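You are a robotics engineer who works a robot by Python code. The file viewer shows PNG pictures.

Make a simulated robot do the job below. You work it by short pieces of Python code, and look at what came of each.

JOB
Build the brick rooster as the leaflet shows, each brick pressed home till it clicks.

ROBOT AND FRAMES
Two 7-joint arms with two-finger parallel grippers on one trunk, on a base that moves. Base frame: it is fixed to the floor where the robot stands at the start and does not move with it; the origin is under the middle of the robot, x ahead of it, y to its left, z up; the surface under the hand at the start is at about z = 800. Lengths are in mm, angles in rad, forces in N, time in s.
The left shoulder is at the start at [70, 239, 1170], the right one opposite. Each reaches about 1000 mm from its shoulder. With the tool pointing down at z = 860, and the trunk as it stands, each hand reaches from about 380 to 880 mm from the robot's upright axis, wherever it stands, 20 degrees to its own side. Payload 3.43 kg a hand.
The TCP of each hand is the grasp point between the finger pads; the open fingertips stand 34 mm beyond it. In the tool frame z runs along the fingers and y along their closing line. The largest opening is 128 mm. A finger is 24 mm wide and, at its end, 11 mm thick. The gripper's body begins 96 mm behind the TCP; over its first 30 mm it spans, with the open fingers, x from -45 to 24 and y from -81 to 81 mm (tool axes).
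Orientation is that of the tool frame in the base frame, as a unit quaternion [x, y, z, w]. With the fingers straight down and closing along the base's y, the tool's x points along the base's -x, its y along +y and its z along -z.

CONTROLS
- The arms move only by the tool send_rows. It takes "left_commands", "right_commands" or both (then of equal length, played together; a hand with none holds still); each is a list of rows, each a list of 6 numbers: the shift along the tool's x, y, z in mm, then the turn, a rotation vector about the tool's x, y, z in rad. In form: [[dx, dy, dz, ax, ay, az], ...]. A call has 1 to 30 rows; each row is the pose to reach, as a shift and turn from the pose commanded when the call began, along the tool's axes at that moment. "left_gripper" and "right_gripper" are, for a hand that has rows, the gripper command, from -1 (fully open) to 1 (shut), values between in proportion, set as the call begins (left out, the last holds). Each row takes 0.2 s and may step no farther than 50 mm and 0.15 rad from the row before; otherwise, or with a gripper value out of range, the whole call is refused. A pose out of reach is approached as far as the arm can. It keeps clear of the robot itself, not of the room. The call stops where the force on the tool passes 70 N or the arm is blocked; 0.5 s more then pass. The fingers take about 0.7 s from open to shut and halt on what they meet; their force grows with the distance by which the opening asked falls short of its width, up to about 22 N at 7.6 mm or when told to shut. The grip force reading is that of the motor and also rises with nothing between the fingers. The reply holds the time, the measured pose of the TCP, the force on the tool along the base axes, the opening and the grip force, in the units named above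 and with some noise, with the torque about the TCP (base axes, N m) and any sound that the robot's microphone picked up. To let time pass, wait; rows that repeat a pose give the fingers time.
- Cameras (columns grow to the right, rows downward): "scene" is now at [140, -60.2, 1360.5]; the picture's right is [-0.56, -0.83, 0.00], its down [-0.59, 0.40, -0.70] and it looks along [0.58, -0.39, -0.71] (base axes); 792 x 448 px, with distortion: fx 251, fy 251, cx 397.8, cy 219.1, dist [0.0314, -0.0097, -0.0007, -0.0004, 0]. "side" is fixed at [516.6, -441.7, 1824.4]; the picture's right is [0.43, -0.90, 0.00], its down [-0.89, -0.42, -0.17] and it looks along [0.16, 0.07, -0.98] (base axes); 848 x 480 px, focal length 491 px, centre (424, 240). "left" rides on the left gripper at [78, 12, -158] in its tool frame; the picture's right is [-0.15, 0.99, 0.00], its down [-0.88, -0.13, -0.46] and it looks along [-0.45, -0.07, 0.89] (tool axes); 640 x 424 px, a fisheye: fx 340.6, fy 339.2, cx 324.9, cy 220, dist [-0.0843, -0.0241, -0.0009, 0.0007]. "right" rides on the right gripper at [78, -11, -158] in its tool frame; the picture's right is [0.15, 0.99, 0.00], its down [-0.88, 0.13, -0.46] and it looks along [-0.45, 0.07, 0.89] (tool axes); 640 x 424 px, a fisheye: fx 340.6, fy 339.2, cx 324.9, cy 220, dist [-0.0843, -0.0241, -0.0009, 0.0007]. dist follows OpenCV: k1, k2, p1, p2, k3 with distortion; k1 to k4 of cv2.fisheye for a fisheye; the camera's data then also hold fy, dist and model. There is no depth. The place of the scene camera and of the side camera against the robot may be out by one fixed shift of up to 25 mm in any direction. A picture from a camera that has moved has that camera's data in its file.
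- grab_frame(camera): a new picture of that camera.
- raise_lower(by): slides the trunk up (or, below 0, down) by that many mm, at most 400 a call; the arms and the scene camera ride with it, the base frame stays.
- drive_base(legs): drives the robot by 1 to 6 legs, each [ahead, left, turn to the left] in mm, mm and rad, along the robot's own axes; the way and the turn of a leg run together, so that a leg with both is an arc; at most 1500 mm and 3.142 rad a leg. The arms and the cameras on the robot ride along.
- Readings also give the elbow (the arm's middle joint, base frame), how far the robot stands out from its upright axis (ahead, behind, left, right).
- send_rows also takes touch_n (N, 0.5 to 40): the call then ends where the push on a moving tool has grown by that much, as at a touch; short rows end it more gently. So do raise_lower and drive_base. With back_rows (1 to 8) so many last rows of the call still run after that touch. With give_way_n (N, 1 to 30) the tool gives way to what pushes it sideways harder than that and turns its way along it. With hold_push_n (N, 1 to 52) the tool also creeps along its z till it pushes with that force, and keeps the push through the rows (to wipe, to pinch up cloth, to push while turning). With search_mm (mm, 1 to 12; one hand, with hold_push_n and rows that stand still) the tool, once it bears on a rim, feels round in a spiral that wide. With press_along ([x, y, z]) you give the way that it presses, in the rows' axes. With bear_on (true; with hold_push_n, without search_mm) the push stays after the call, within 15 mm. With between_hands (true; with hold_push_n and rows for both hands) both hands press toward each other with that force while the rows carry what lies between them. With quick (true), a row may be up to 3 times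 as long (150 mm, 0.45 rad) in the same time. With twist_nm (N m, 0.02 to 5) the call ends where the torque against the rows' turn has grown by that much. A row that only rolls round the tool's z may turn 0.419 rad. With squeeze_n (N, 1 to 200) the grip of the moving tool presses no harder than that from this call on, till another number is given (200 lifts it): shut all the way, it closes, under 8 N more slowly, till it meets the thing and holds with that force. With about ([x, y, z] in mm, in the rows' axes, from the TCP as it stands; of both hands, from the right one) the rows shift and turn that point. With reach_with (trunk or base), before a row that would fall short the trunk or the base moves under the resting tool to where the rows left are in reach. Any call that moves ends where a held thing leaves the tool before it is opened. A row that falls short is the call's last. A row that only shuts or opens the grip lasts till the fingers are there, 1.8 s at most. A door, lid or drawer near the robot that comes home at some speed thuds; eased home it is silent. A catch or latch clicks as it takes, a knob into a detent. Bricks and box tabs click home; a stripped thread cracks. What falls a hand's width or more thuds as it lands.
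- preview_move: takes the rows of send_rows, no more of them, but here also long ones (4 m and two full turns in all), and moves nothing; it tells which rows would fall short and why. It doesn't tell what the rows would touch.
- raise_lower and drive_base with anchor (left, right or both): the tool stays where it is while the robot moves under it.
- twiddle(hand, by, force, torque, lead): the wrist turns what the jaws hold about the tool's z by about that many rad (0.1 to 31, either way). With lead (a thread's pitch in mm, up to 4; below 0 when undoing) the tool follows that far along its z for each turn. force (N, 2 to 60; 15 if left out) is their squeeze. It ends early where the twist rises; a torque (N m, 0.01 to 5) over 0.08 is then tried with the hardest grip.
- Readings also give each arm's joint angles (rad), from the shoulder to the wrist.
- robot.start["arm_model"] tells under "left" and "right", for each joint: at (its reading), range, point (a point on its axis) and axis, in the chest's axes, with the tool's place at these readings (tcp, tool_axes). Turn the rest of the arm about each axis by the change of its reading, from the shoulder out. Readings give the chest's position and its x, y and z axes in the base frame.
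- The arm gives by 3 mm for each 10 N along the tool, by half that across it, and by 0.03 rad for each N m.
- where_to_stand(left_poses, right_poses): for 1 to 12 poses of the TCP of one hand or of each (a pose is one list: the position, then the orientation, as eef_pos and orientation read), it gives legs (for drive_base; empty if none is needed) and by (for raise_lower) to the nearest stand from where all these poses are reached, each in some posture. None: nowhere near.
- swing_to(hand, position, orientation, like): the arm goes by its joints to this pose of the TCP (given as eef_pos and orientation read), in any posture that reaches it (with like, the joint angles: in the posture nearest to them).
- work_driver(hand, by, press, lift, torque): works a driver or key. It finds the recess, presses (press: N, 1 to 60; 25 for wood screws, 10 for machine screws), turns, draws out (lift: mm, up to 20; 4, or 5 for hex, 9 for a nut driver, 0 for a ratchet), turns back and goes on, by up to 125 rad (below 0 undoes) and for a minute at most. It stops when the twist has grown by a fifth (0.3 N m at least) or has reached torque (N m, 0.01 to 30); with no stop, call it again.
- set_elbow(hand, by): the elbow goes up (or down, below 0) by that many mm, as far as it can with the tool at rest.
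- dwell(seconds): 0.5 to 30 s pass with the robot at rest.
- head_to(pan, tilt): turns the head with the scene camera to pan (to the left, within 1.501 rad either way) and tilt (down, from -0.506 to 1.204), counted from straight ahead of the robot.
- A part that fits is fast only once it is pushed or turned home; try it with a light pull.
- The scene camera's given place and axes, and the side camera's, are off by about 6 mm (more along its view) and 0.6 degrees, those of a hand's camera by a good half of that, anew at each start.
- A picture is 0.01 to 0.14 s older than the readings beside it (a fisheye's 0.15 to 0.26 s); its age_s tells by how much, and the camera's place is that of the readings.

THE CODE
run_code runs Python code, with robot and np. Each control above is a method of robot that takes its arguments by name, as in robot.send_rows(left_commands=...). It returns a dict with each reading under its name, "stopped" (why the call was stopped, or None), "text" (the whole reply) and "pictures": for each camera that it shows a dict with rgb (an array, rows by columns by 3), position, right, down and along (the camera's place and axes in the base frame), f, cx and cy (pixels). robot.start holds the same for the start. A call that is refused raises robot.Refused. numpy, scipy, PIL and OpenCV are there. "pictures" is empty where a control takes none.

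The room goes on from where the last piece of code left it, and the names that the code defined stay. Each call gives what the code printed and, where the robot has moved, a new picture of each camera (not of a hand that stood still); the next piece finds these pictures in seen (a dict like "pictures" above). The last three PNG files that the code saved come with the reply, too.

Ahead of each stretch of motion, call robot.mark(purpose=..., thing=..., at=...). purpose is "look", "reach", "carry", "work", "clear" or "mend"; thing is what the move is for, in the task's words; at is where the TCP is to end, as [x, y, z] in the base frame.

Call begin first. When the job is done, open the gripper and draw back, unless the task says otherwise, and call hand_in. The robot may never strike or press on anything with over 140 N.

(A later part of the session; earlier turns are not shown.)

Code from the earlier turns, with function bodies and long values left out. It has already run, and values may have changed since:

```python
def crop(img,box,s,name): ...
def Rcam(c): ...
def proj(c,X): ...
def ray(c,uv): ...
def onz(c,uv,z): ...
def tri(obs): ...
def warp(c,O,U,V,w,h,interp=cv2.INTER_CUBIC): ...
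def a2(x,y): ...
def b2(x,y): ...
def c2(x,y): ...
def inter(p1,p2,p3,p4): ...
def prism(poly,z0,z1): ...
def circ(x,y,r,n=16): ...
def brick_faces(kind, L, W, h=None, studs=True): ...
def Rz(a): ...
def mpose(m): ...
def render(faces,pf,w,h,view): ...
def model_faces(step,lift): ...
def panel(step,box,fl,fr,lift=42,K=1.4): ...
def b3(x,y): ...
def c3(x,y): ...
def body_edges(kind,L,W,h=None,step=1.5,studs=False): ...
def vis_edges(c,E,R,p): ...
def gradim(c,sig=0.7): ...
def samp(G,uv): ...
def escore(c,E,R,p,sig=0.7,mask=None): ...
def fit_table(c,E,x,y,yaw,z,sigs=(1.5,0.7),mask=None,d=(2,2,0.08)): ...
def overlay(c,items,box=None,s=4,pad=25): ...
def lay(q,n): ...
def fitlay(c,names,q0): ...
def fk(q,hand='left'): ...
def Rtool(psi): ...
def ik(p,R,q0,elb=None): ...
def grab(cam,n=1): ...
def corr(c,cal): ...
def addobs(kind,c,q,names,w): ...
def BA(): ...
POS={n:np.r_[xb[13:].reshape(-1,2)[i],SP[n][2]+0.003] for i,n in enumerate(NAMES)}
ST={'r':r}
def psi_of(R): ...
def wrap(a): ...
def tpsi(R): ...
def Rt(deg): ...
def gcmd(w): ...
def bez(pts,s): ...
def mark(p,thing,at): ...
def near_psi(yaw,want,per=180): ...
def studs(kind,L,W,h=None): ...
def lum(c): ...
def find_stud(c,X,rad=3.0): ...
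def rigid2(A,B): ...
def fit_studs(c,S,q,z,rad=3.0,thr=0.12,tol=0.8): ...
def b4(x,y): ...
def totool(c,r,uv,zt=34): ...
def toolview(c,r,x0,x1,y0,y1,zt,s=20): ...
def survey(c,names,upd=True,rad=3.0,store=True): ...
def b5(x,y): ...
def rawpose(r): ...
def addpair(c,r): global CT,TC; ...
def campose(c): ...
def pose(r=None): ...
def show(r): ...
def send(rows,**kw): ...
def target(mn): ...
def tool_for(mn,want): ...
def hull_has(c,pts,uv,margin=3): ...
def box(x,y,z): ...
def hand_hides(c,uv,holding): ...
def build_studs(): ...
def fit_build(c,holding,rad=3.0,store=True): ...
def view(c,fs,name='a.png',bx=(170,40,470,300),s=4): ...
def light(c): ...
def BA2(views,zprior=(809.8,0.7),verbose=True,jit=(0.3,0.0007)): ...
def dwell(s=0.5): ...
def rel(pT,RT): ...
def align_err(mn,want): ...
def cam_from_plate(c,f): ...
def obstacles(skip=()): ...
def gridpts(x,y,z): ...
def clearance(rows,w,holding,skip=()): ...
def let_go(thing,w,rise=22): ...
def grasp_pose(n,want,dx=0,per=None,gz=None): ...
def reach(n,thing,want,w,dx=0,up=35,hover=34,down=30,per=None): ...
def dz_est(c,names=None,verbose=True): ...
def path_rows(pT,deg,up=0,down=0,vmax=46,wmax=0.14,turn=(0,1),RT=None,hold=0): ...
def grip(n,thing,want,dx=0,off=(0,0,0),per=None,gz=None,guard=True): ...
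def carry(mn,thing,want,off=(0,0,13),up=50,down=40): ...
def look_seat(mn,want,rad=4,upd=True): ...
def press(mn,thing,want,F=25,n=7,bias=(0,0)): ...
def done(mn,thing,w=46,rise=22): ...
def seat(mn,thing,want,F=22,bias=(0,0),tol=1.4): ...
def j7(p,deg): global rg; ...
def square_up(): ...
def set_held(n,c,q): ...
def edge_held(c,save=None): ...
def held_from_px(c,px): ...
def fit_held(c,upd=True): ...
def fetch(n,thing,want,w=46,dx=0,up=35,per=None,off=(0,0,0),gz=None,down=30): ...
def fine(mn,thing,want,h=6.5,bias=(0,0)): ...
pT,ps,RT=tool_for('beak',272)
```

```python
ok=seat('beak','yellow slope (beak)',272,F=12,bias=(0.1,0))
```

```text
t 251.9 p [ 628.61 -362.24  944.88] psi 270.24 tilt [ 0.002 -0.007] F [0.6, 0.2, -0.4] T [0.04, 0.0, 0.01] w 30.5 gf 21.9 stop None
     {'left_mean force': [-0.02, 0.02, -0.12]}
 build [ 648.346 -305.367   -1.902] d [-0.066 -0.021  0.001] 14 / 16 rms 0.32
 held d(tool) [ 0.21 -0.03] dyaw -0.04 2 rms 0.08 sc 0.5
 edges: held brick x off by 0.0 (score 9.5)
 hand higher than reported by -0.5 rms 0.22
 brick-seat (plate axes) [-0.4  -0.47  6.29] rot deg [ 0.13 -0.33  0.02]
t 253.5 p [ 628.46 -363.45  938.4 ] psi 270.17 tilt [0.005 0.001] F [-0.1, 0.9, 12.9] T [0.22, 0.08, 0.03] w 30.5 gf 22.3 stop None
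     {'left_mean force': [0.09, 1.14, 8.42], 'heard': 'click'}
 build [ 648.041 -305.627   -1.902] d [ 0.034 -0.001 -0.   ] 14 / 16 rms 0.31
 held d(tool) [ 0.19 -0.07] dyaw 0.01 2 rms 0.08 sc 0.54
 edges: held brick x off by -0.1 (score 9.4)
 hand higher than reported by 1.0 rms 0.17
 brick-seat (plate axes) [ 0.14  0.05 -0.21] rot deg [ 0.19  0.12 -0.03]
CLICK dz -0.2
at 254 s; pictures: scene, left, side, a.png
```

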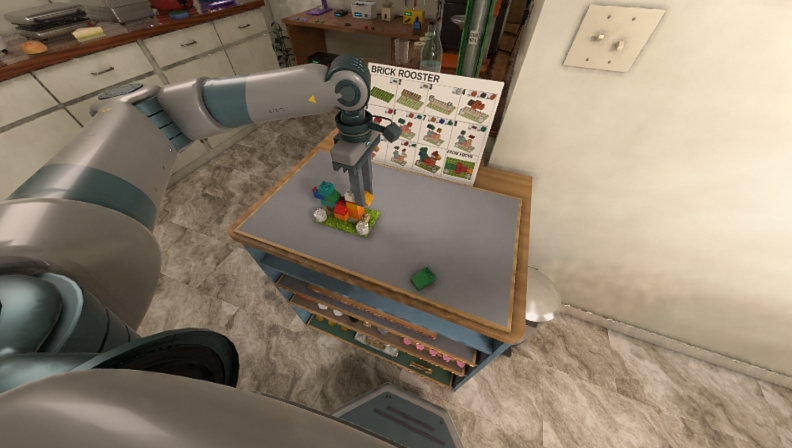

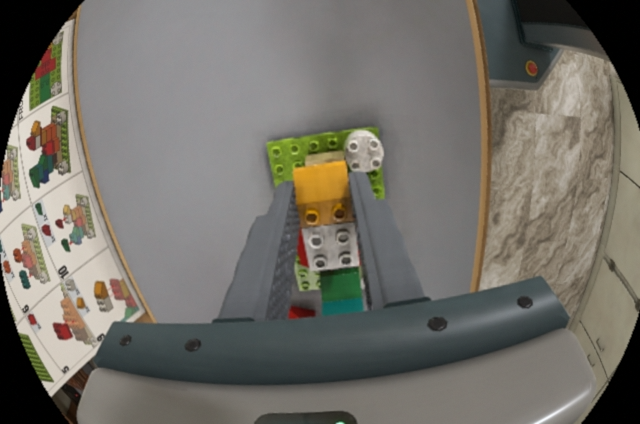

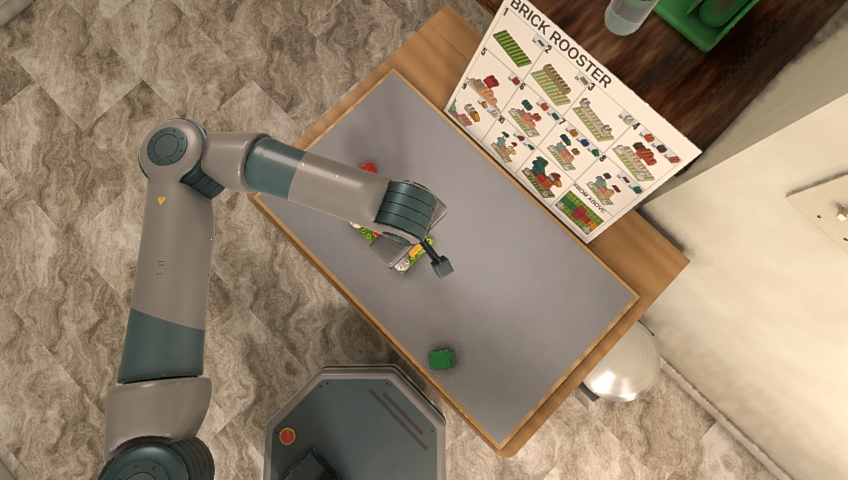

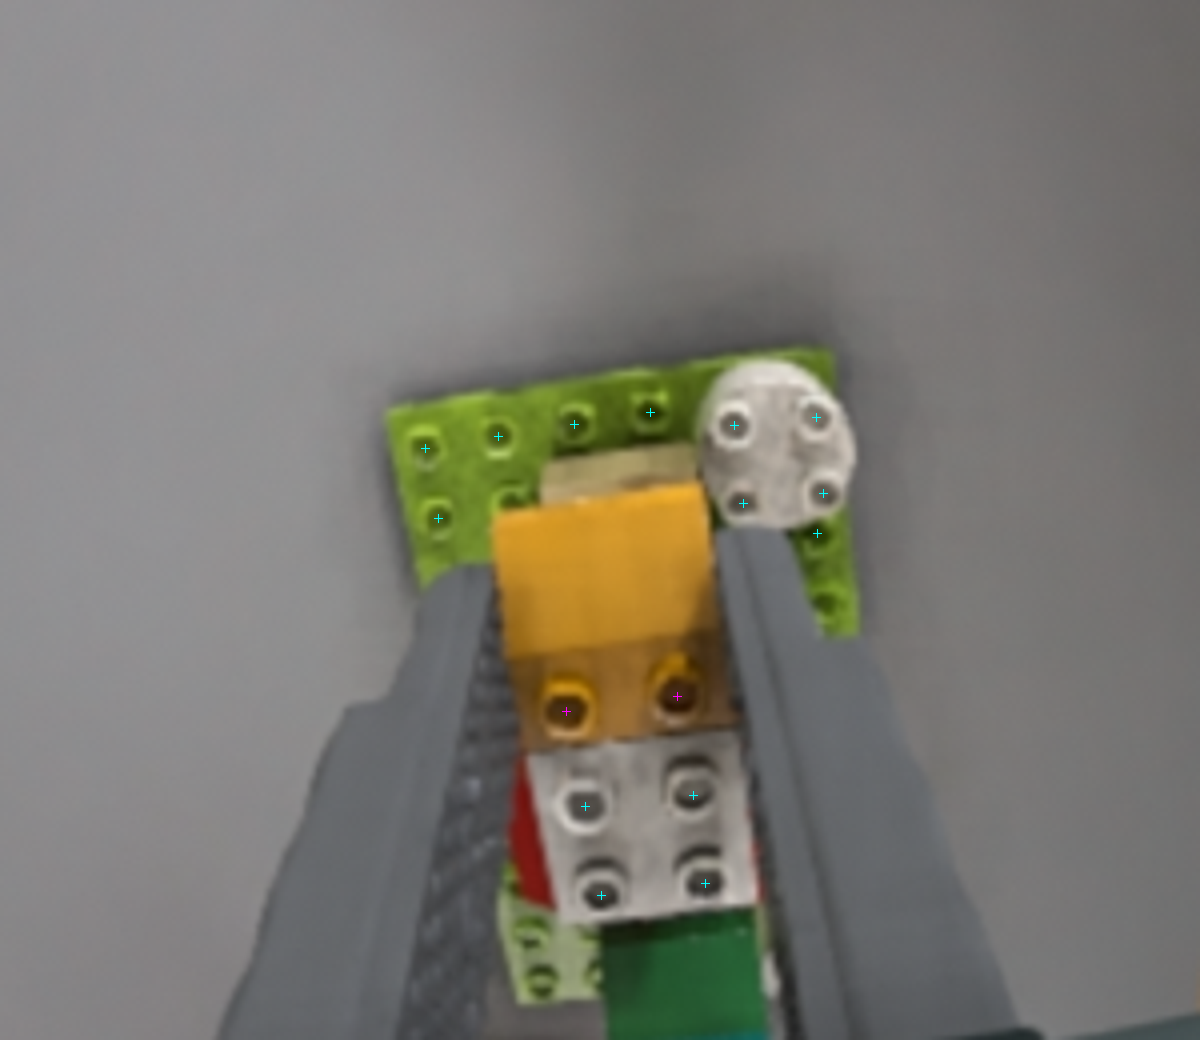

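```python
done('beak','yellow slope (beak)',w=45)
pT,ps=grasp_pose('redA',337,-2)
for up,down in [(25,110),(35,120)]:
    rows=path_rows(pT+[0,0,34],ps,up=up,down=down,turn=(0.1,0.9),hold=2); print(up,down,len(rows)); m=clearance(rows[1:],45,False)
assert m>6
fetch('redA','red slope (comb)',337,w=45,dx=-2,up=35,down=120)
pT,ps,RT=tool_for('comb',451); print(ps)
rows=path_rows(pT+[0,0,13],ps,up=165,down=45,turn=(0.15,0.88),RT=RT,hold=2); clearance(rows,32,True)
print(len(rows),robot.preview_move(left_commands=[list(map(float,x)) for x in rows])['text'])
```

```text
t 254.1 p [ 628.14 -364.61  939.04] psi 270.31 tilt [0.002 0.   ] F [0.0, 2.4, 3.2] T [0.13, 0.02, 0.01] w 30.5 gf 22.0 stop None
t 255.4 p [ 628.69 -363.98  959.93] psi 270.23 tilt [0.001 0.   ] F [0.5, -0.1, -0.2] T [0.03, -0.01, 0.02] w 45.8 gf 0.1 stop None
25 110 16
 clear: beak:10 . . . . . . . . . blue:14 blue:14 blue:14 blue:14 blue:14
35 120 16
 clear: beak:12 . . . . . . . . . blue:14 blue:14 blue:14 blue:14 blue:14
 clear: beak:10 . . . . . . . . . . blue:14 blue:14 blue:14 blue:14 blue:14
t 258.6 p [ 742.08 -206.07  883.82] psi 336.95 tilt [ 0.004 -0.006] F [-0.2, 0.3, -0.6] T [0.0, 0.0, 0.02] w 45.8 gf 0.0 stop None
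     {'left_mean force': [-0.03, 0.33, 0.19]}
  redA [ 744.781 -207.747   -0.727] d [ 1.74 -1.02  0.01] 2 rms 0.34 sc 0.33
t 260.5 p [ 743.2  -205.31  850.55] psi 337.38 tilt [0.002 0.004] F [-0.3, 1.0, 0.3] T [-0.04, -0.01, -0.01] w 45.8 gf 0.1 stop None
t 261.0 p [ 742.94 -205.75  850.42] psi 337.39 tilt [0.001 0.005] F [-0.5, 0.7, -0.6] T [0.0, -0.01, 0.02] w 30.7 gf 22.0 stop None
     {'left_mean force': [0.08, 0.16, -0.14]}
  redA [ 744.201 -207.116   -0.726] d [-0.58  0.63  0.  ] 2 rms 0.02 sc 0.36
 held redA [ 1.97  0.34 40.62] yaw in hand -0.22
  -> [ 1.97  0.37 40.62]
 edges: held brick x off by 0.0 (score 9.2)
450.19813541947167
 clear: . . . . . . . . . . . . . . . . . . white:13 white:9 white:8 white:8 white:8
23 every row is in reach
at 261 s; pictures: scene, left, side, a.png, b.png
```

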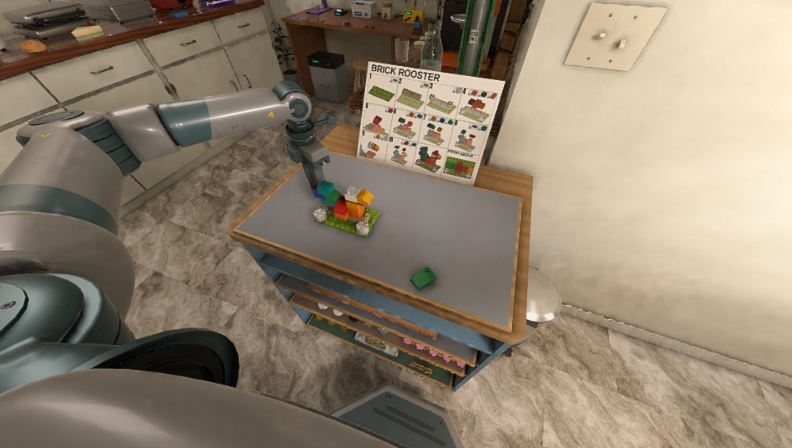

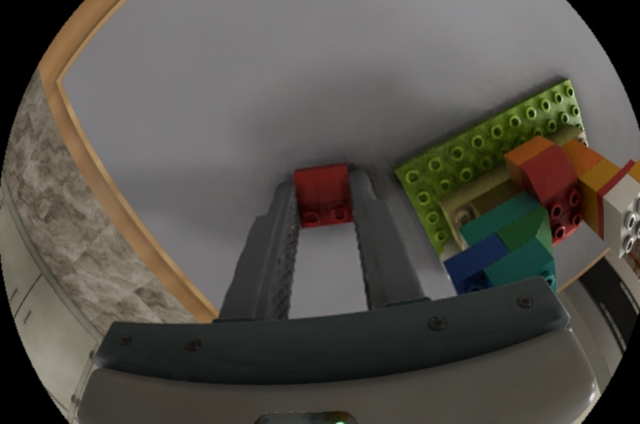

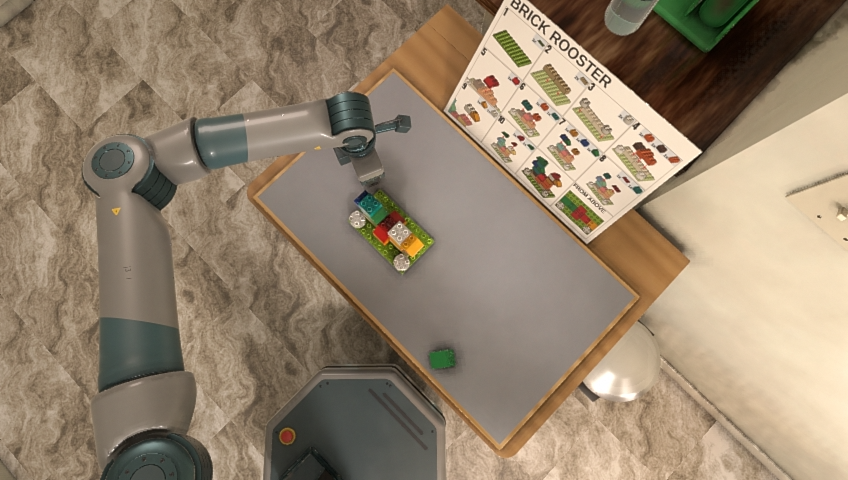

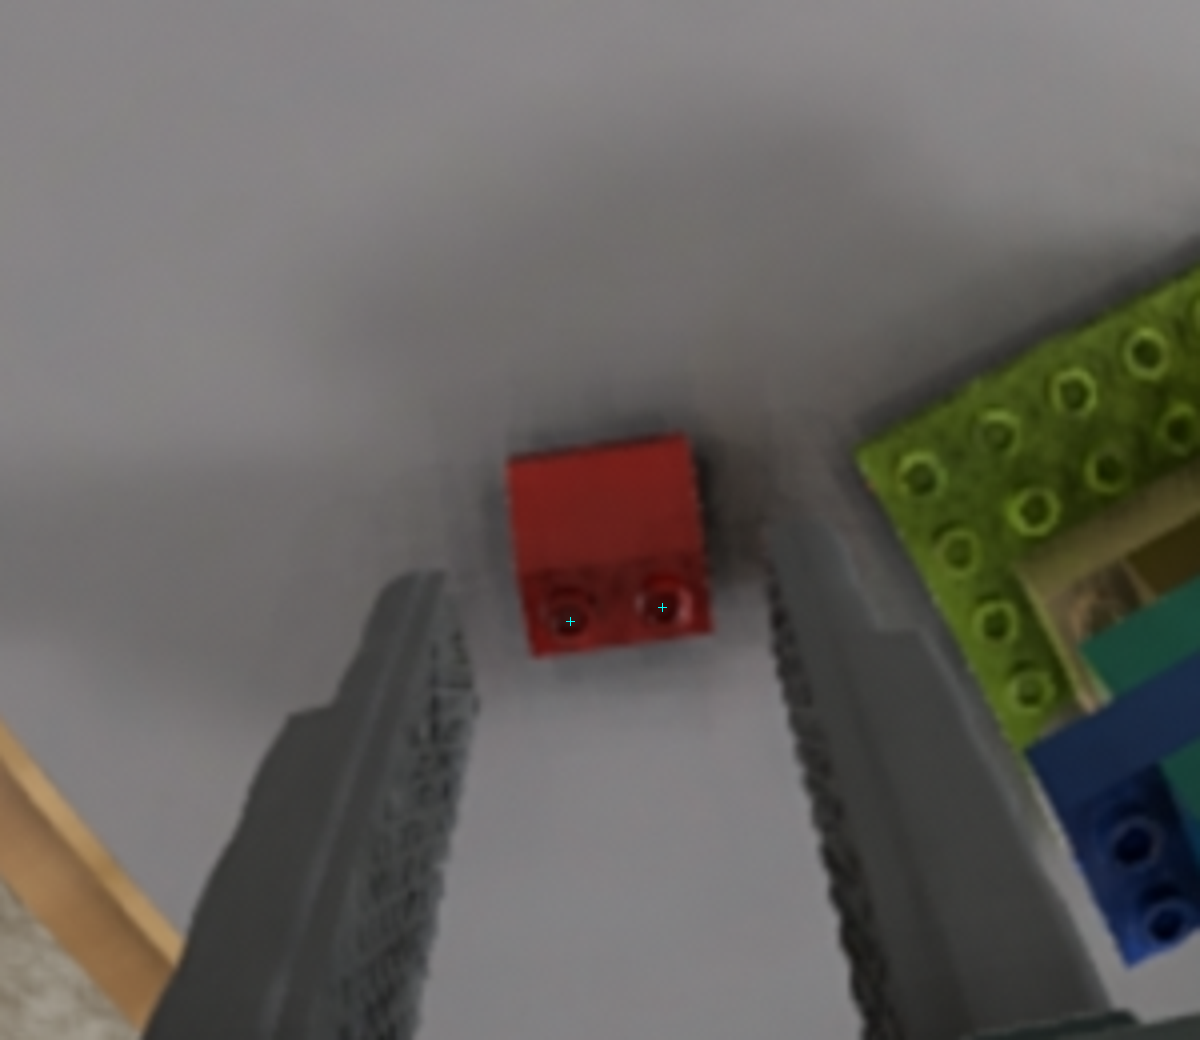

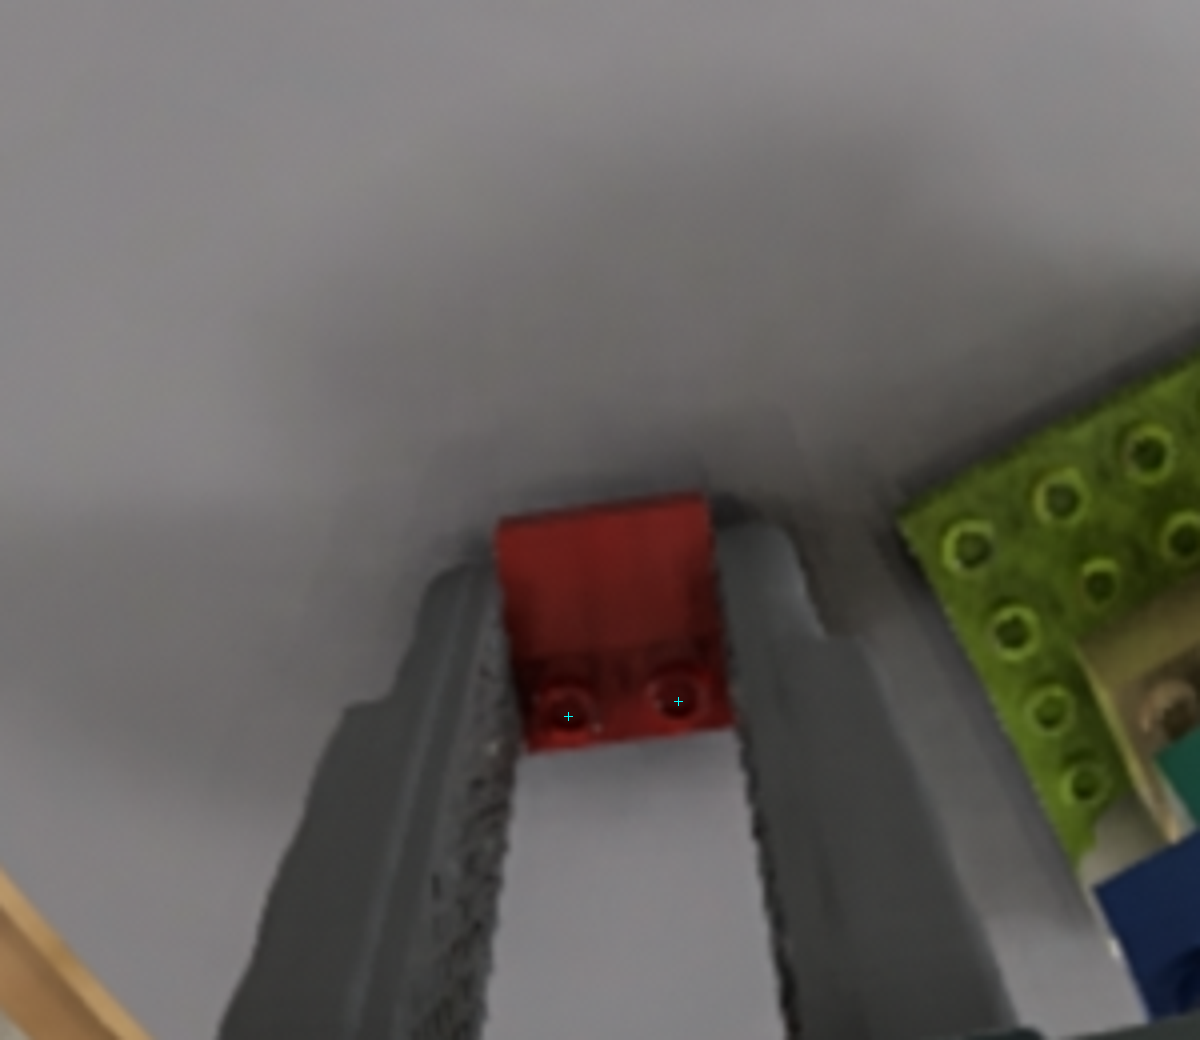

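```python
carry('comb','red slope (comb)',451,off=(0,0,13),up=165,down=45)
edge_held(ST['c'],'c.png')
```

```text
clear: . . . . . . . . . . . . . . . . white:13 white:9 white:8 white:8 white:8
t 265.7 p [ 637.82 -338.25  973.88] psi 450.05 tilt [-0.007 -0.005] F [0.4, 0.3, 0.8] T [0.0, 0.0, 0.0] w 30.7 gf 21.8 stop None
     {'left_mean force': [-0.21, 0.26, 0.04]}
 build [ 650.221 -304.907   -1.906] d [0.033 0.002 0.   ] 29 / 29 rms 0.28
 held d(tool) [-0.18 -0.23] dyaw 0.55 2 rms 0.1 sc 0.5
 edges: held brick x off by 0.0 (score 11.8)
 hand higher than reported by 0.5 rms 0.19
 brick-seat (plate axes) [ 1.89 -0.6  14.65] rot deg [-0.08 -0.25  0.04]
 edges: held brick x off by 0.0 (score 11.8)
at 266 s; pictures: scene, left, side, a.png, c.png
```

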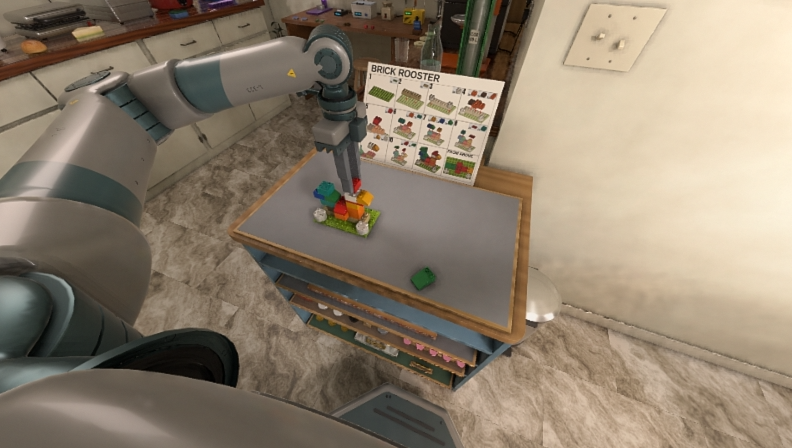

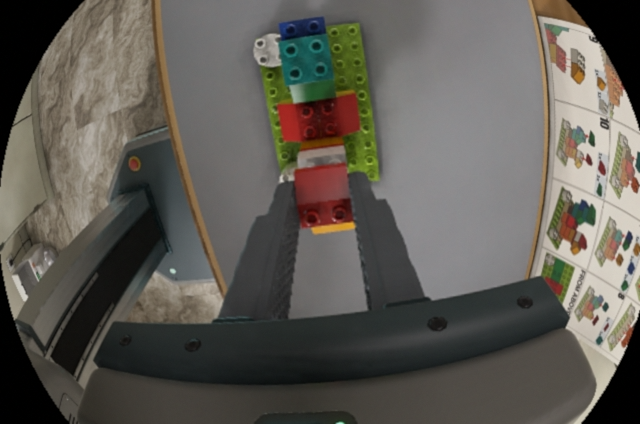

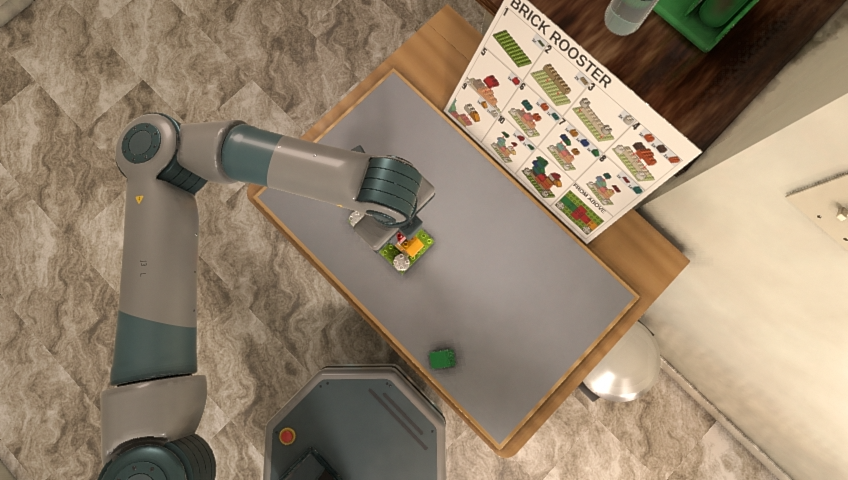

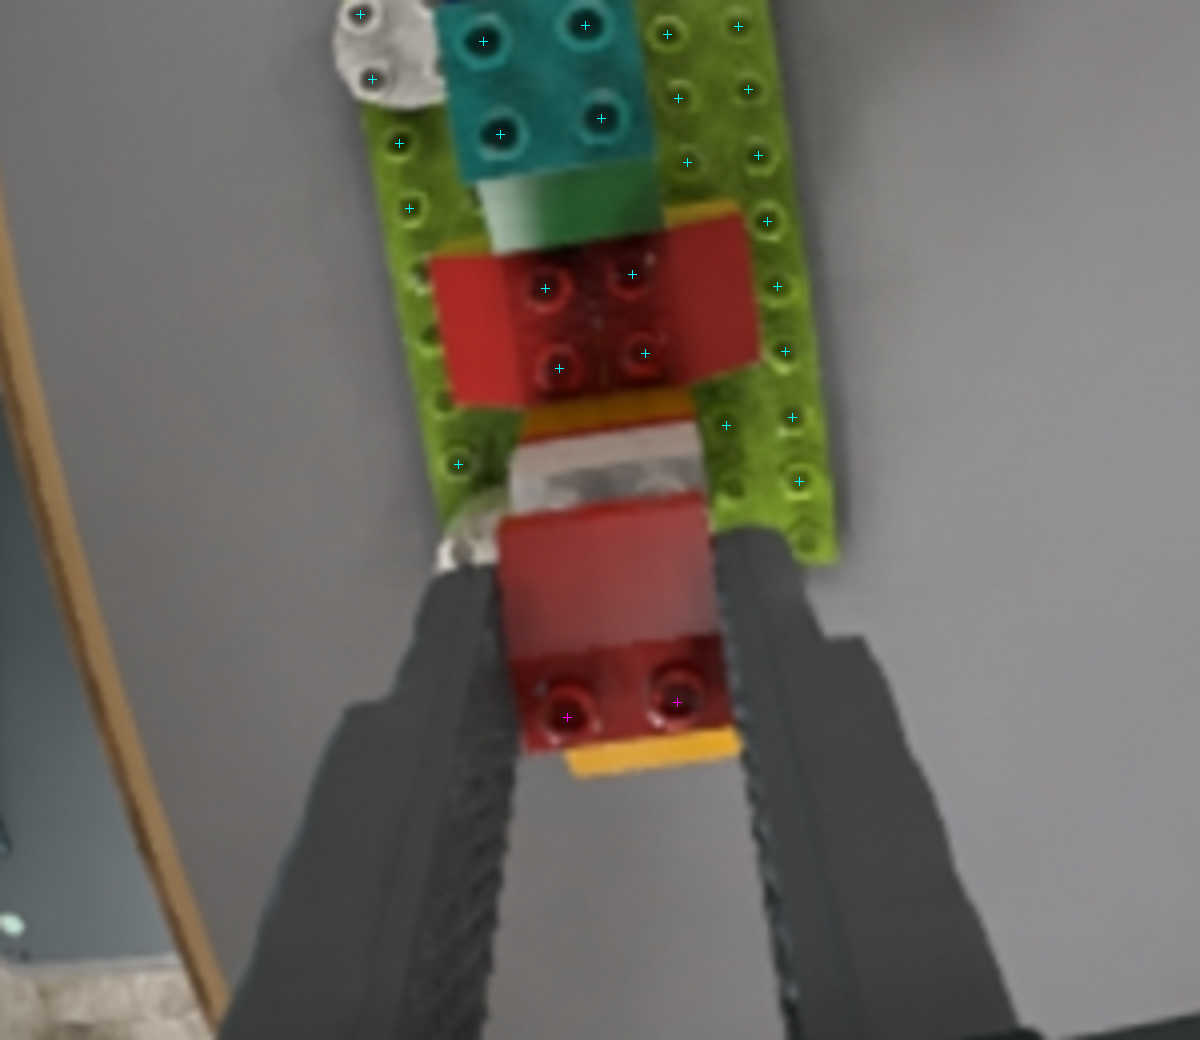

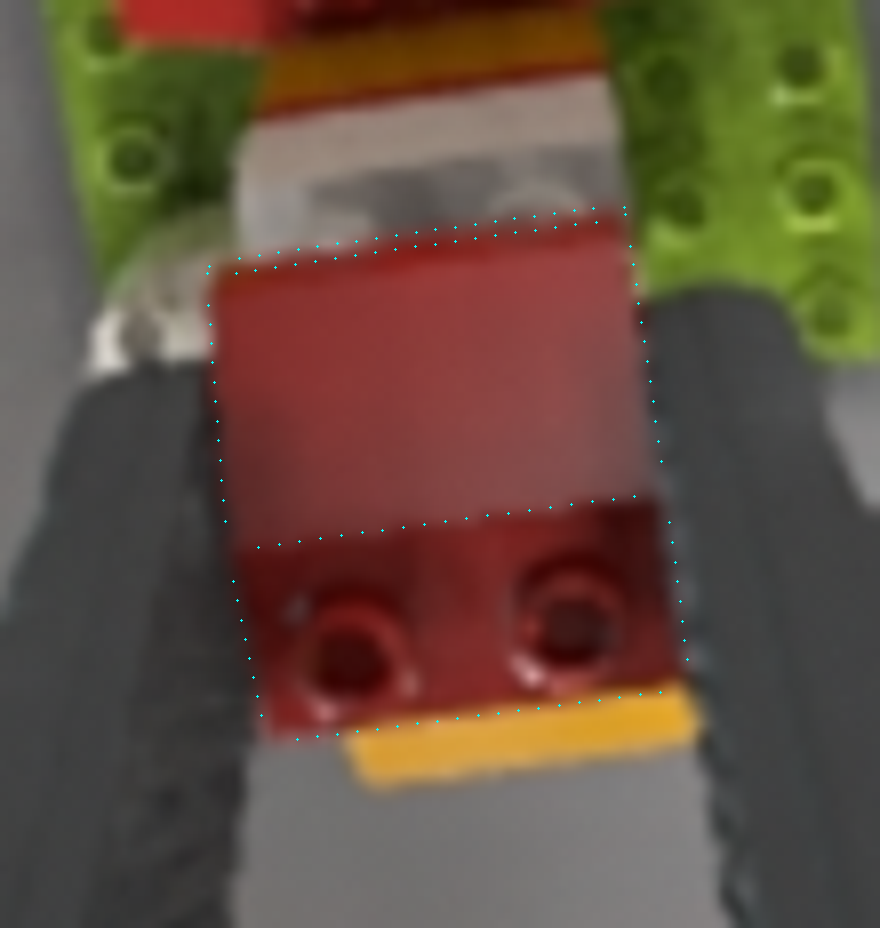

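```python
ok=seat('comb','red slope (comb)',451,F=20)
```

```text
t 266.8 p [ 639.27 -336.07  965.01] psi 450.20 tilt [-0.006 -0.003] F [0.4, 0.5, -0.2] T [0.02, -0.03, -0.01] w 30.7 gf 22.3 stop None
     {'left_mean force': [-0.19, 0.06, -0.56]}
 build [ 650.    -304.      -1.903] d [0.004 0.002 0.   ] 28 / 28 rms 0.31
 held d(tool) [-0.19 -0.23] dyaw 0.50 2 rms 0.09 sc 0.49
 edges: held brick x off by 0.0 (score 11.7)
 hand higher than reported by 1.5 rms 0.16
 brick-seat (plate axes) [0.05 0.49 5.78] rot deg [-0.06 -0.14  0.07]
t 268.4 p [ 639.22 -335.26  959.33] psi 450.16 tilt [-0.002 -0.005] F [-0.2, 2.1, 19.9] T [0.06, 0.06, -0.01] w 30.7 gf 21.1 stop None
     {'left_mean force': [0.34, 1.07, 15.4], 'heard': 'click'}
 build [ 650.466 -303.019   -1.904] d [-0.022  0.014 -0.   ] 28 / 28 rms 0.26
 held d(tool) [-0.28 -0.26] dyaw 0.56 2 rms 0.14 sc 0.48
 edges: held brick x off by -0.2 (score 12.2)
 hand higher than reported by 0.0 rms 0.19
 brick-seat (plate axes) [0.38 0.28 0.11] rot deg [ 0.2  -0.12  0.07]
CLICK dz 0.1
at 268 s; pictures: scene, left, side, a.png
```

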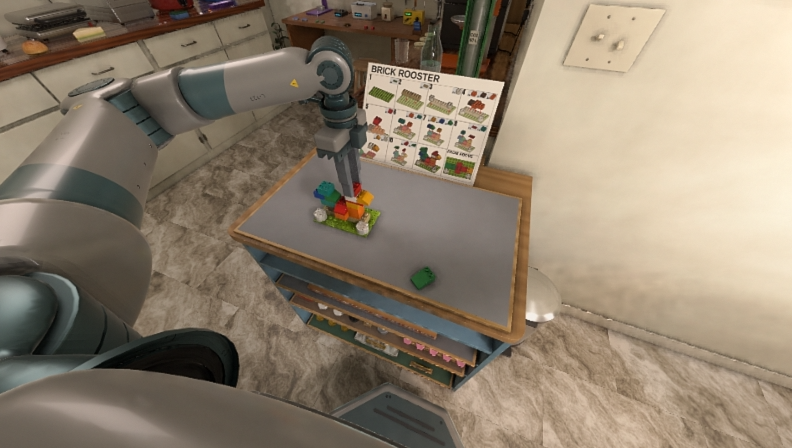

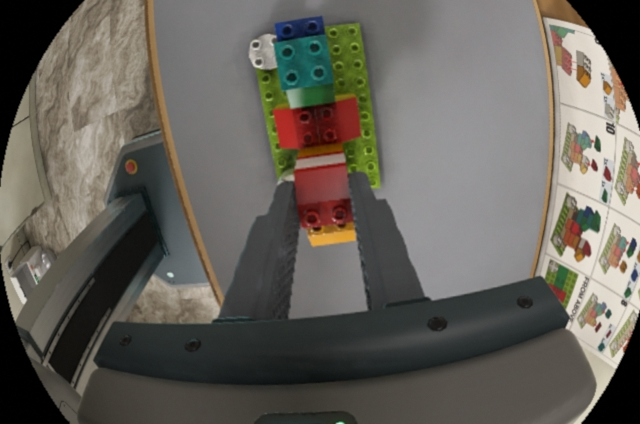

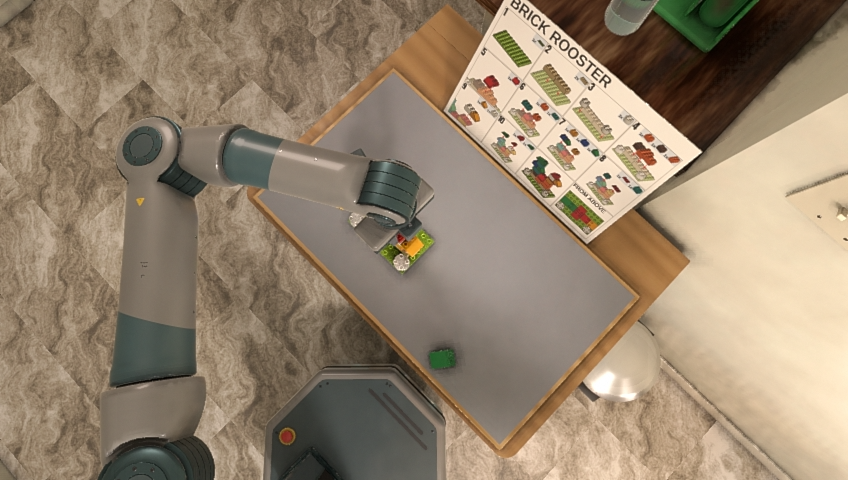

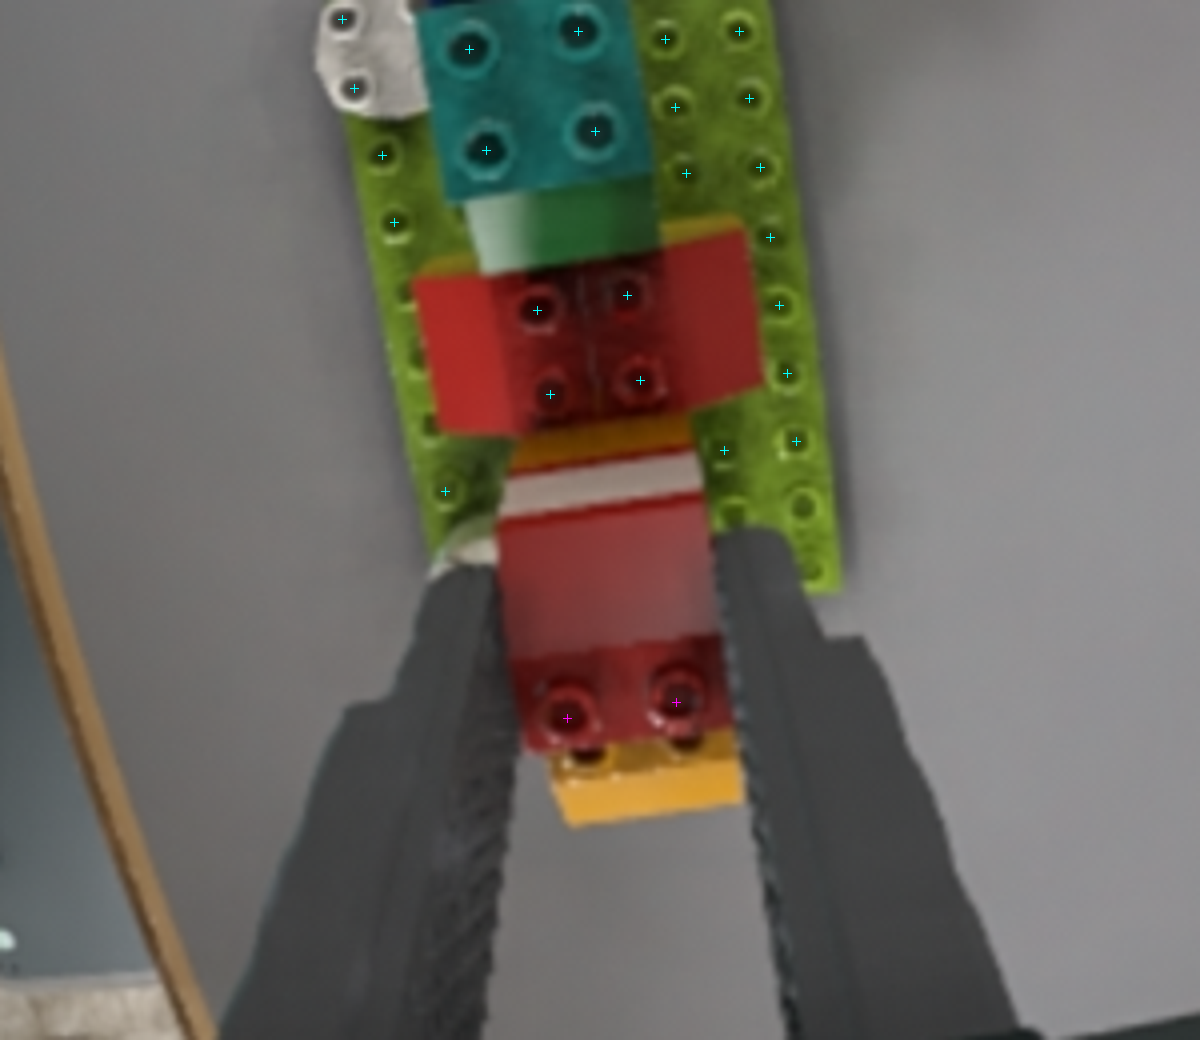

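```python
done('comb','red slope (comb)',w=46,rise=26)
fetch('gs23','green 2x3 slope (tail)',323,dx=-9,up=25,down=110)
pT,ps,RT=tool_for('gs23',272); print(ps)
for up,down in [(160,45),(170,60),(180,75)]:
    rows=path_rows(pT+[0,0,13],ps,up=up,down=down,turn=(0.15,0.88),RT=RT,hold=2); clearance(rows,32,True)
```

```text
t 269.0 p [ 638.65 -335.16  958.59] psi 450.14 tilt [-0.009 -0.003] F [-0.4, 0.8, 3.0] T [-0.05, -0.04, 0.01] w 30.7 gf 22.1 stop None
t 270.4 p [ 639.43 -335.46  983.45] psi 450.05 tilt [-0.008 -0.003] F [-0.4, 0.4, 0.0] T [-0.01, -0.01, -0.01] w 45.6 gf 0.1 stop None
 clear: redA:13 . . . . . . . . . . . . . . . . . . . . . .
t 275.2 p [ 464.39 -520.26  885.67] psi 323.32 tilt [ 0.    -0.004] F [0.0, 0.0, -0.2] T [-0.02, 0.0, -0.01] w 45.6 gf 0.1 stop None
     {'left_mean force': [0.05, -0.3, -0.24]}
  gs23 [ 460.562 -513.068    2.174] d [ 1.7  -2.84  0.01] 2 rms 0.09 sc 0.42
t 277.1 p [ 465.84 -519.31  851.62] psi 323.80 tilt [-0.001 -0.002] F [-0.5, 0.5, -0.1] T [0.0, 0.01, 0.01] w 45.6 gf 0.0 stop None
t 277.7 p [ 465.53 -518.87  850.33] psi 323.72 tilt [-0.002  0.001] F [-0.1, 0.0, 0.1] T [0.0, -0.02, -0.04] w 30.7 gf 22.1 stop None
     {'left_mean force': [0.0, 0.03, 0.25]}
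  gs23 [ 460.456 -511.843    2.153] d [-0.11  1.23 -0.02] 2 rms 0.15 sc 0.43
 held gs23 [-8.6   0.16 40.54] yaw in hand -178.84
  -> [-8.61  0.49 40.54]
 edges: held brick x off by -0.9 (score 4.7)
270.09601516319293
 clear: . . . . . . . . . . . teal22:13 teal22:9 teal22:9 teal22:9 teal22:9
 clear: . . . . . . . . . . . . teal22:13 teal22:9 teal22:9 teal22:9 teal22:9
 clear: . . . . . . . . . . . . teal22:13 teal22:9 teal22:9 teal22:9 teal22:9
at 278 s; pictures: scene, left, side, a.png, b.png
```

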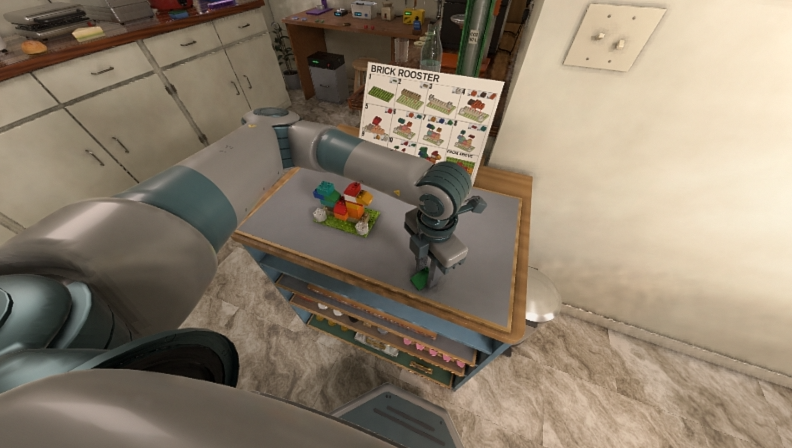

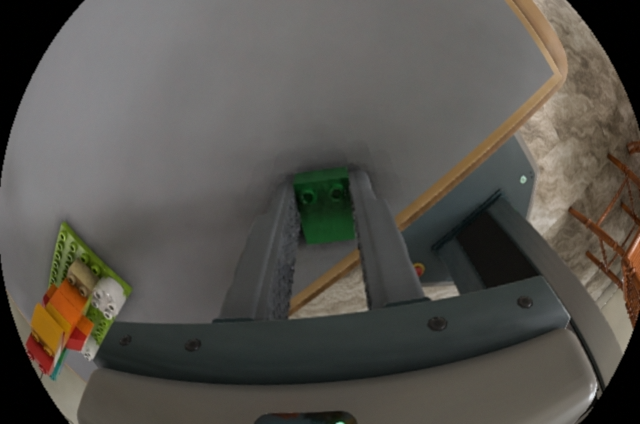

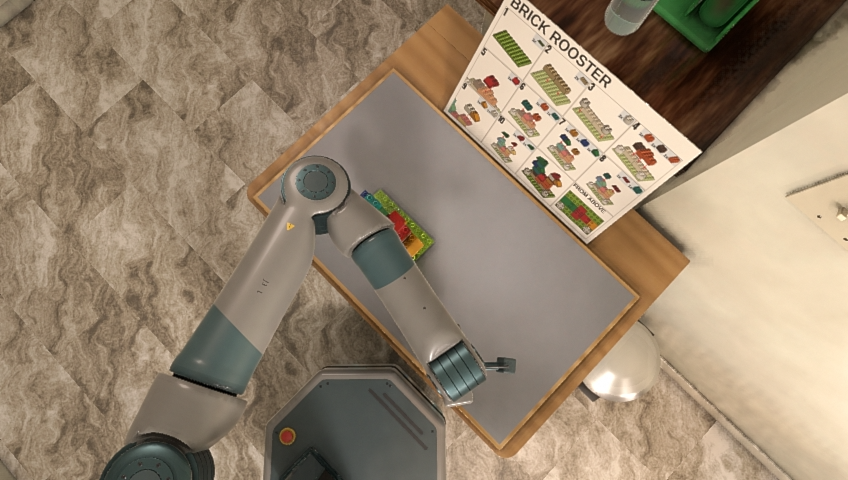

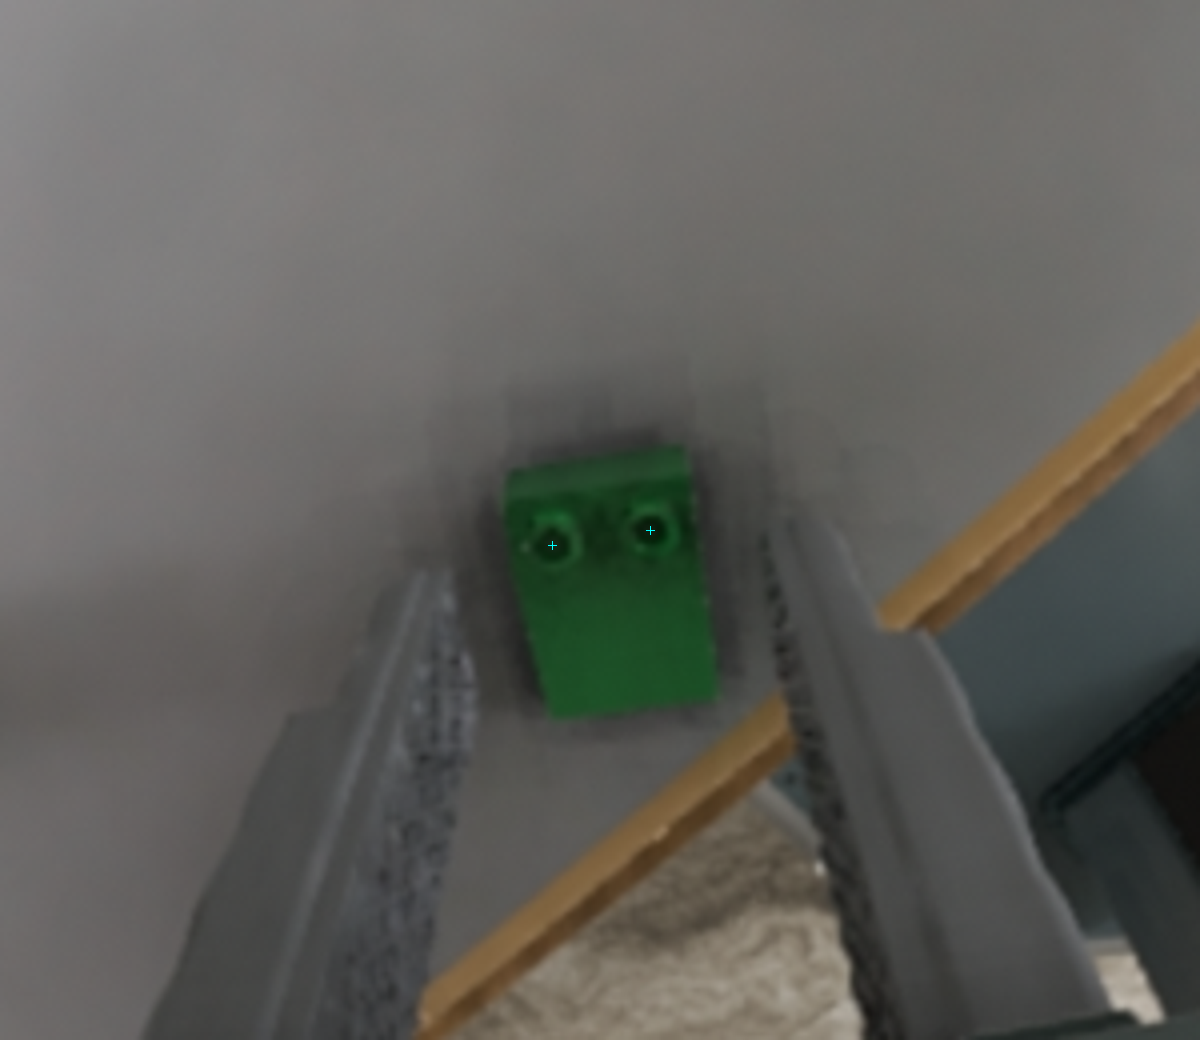

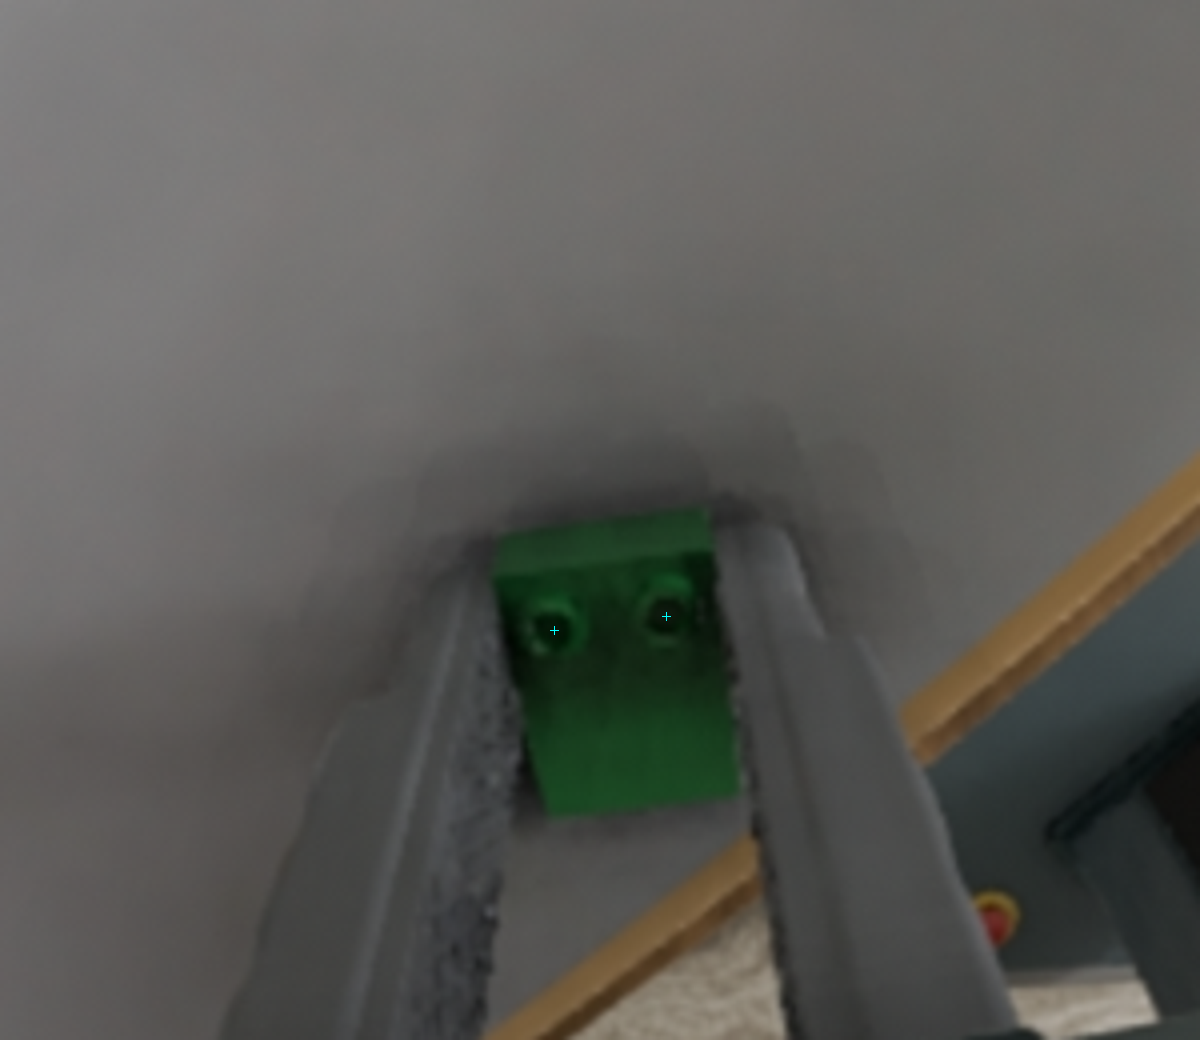

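```python
carry('gs23','green 2x3 slope (tail)',272,off=(1,0,13),up=170,down=60)
ok=seat('gs23','green 2x3 slope (tail)',272,F=19)
```

```text
clear: . . . . . . . . . . teal22:13 teal22:9 teal22:9 teal22:9 teal22:9
t 281.2 p [ 665.56 -258.5   965.15] psi 270.15 tilt [-0.001  0.008] F [-0.1, 0.3, -0.7] T [-0.04, 0.0, -0.01] w 30.7 gf 21.9 stop None
     {'left_mean force': [-0.2, -0.23, -0.03]}
 build [ 648.693 -304.852   -1.903] d [-0.035  0.003  0.001] 27 / 29 rms 0.42
 held d(tool) [ 0.07 -0.24] dyaw -0.89 2 rms 0.04 sc 0.53
 edges: held brick x off by -0.7 (score 6.5)
 hand higher than reported by 1.5 rms 0.23
 brick-seat (plate axes) [-2.22  0.2  12.47] rot deg [-0.15  0.33  0.  ]
t 282.3 p [ 664.53 -261.79  960.18] psi 270.12 tilt [-0.002  0.006] F [0.5, 0.4, 0.4] T [-0.03, 0.0, 0.01] w 30.7 gf 22.2 stop None
     {'left_mean force': [0.0, -0.4, -0.17]}
 build [ 648.584 -306.191   -1.905] d [0.012 0.011 0.   ] 28 / 28 rms 0.33
 held d(tool) [ 0.07 -0.26] dyaw -0.95 2 rms 0.04 sc 0.53
 edges: held brick x off by -0.5 (score 6.5)
 hand higher than reported by 0.0 rms 0.23
 brick-seat (plate axes) [ 0.   -0.13  7.49] rot deg [-0.18  0.21  0.05]
t 284.1 p [ 664.54 -260.36  952.12] psi 270.25 tilt [0.004 0.006] F [-0.5, 3.2, 18.0] T [0.06, 0.06, 0.0] w 30.7 gf 22.6 stop None
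     {'left_mean force': [-0.49, 1.82, 12.77], 'heard': 'click'}
 build [ 648.868 -305.015   -1.904] d [-0.015 -0.01   0.   ] 29 / 29 rms 0.38
 held d(tool) [-0.09 -0.18] dyaw -0.73 2 rms 0.0 sc 0.49
 edges: held brick x off by -1.1 (score 6.6)
 hand higher than reported by 1.0 rms 0.23
 brick-seat (plate axes) [-0.24 -0.21 -0.56] rot deg [0.15 0.34 0.13]
CLICK dz -0.6
at 284 s; pictures: scene, left, side, a.png
```

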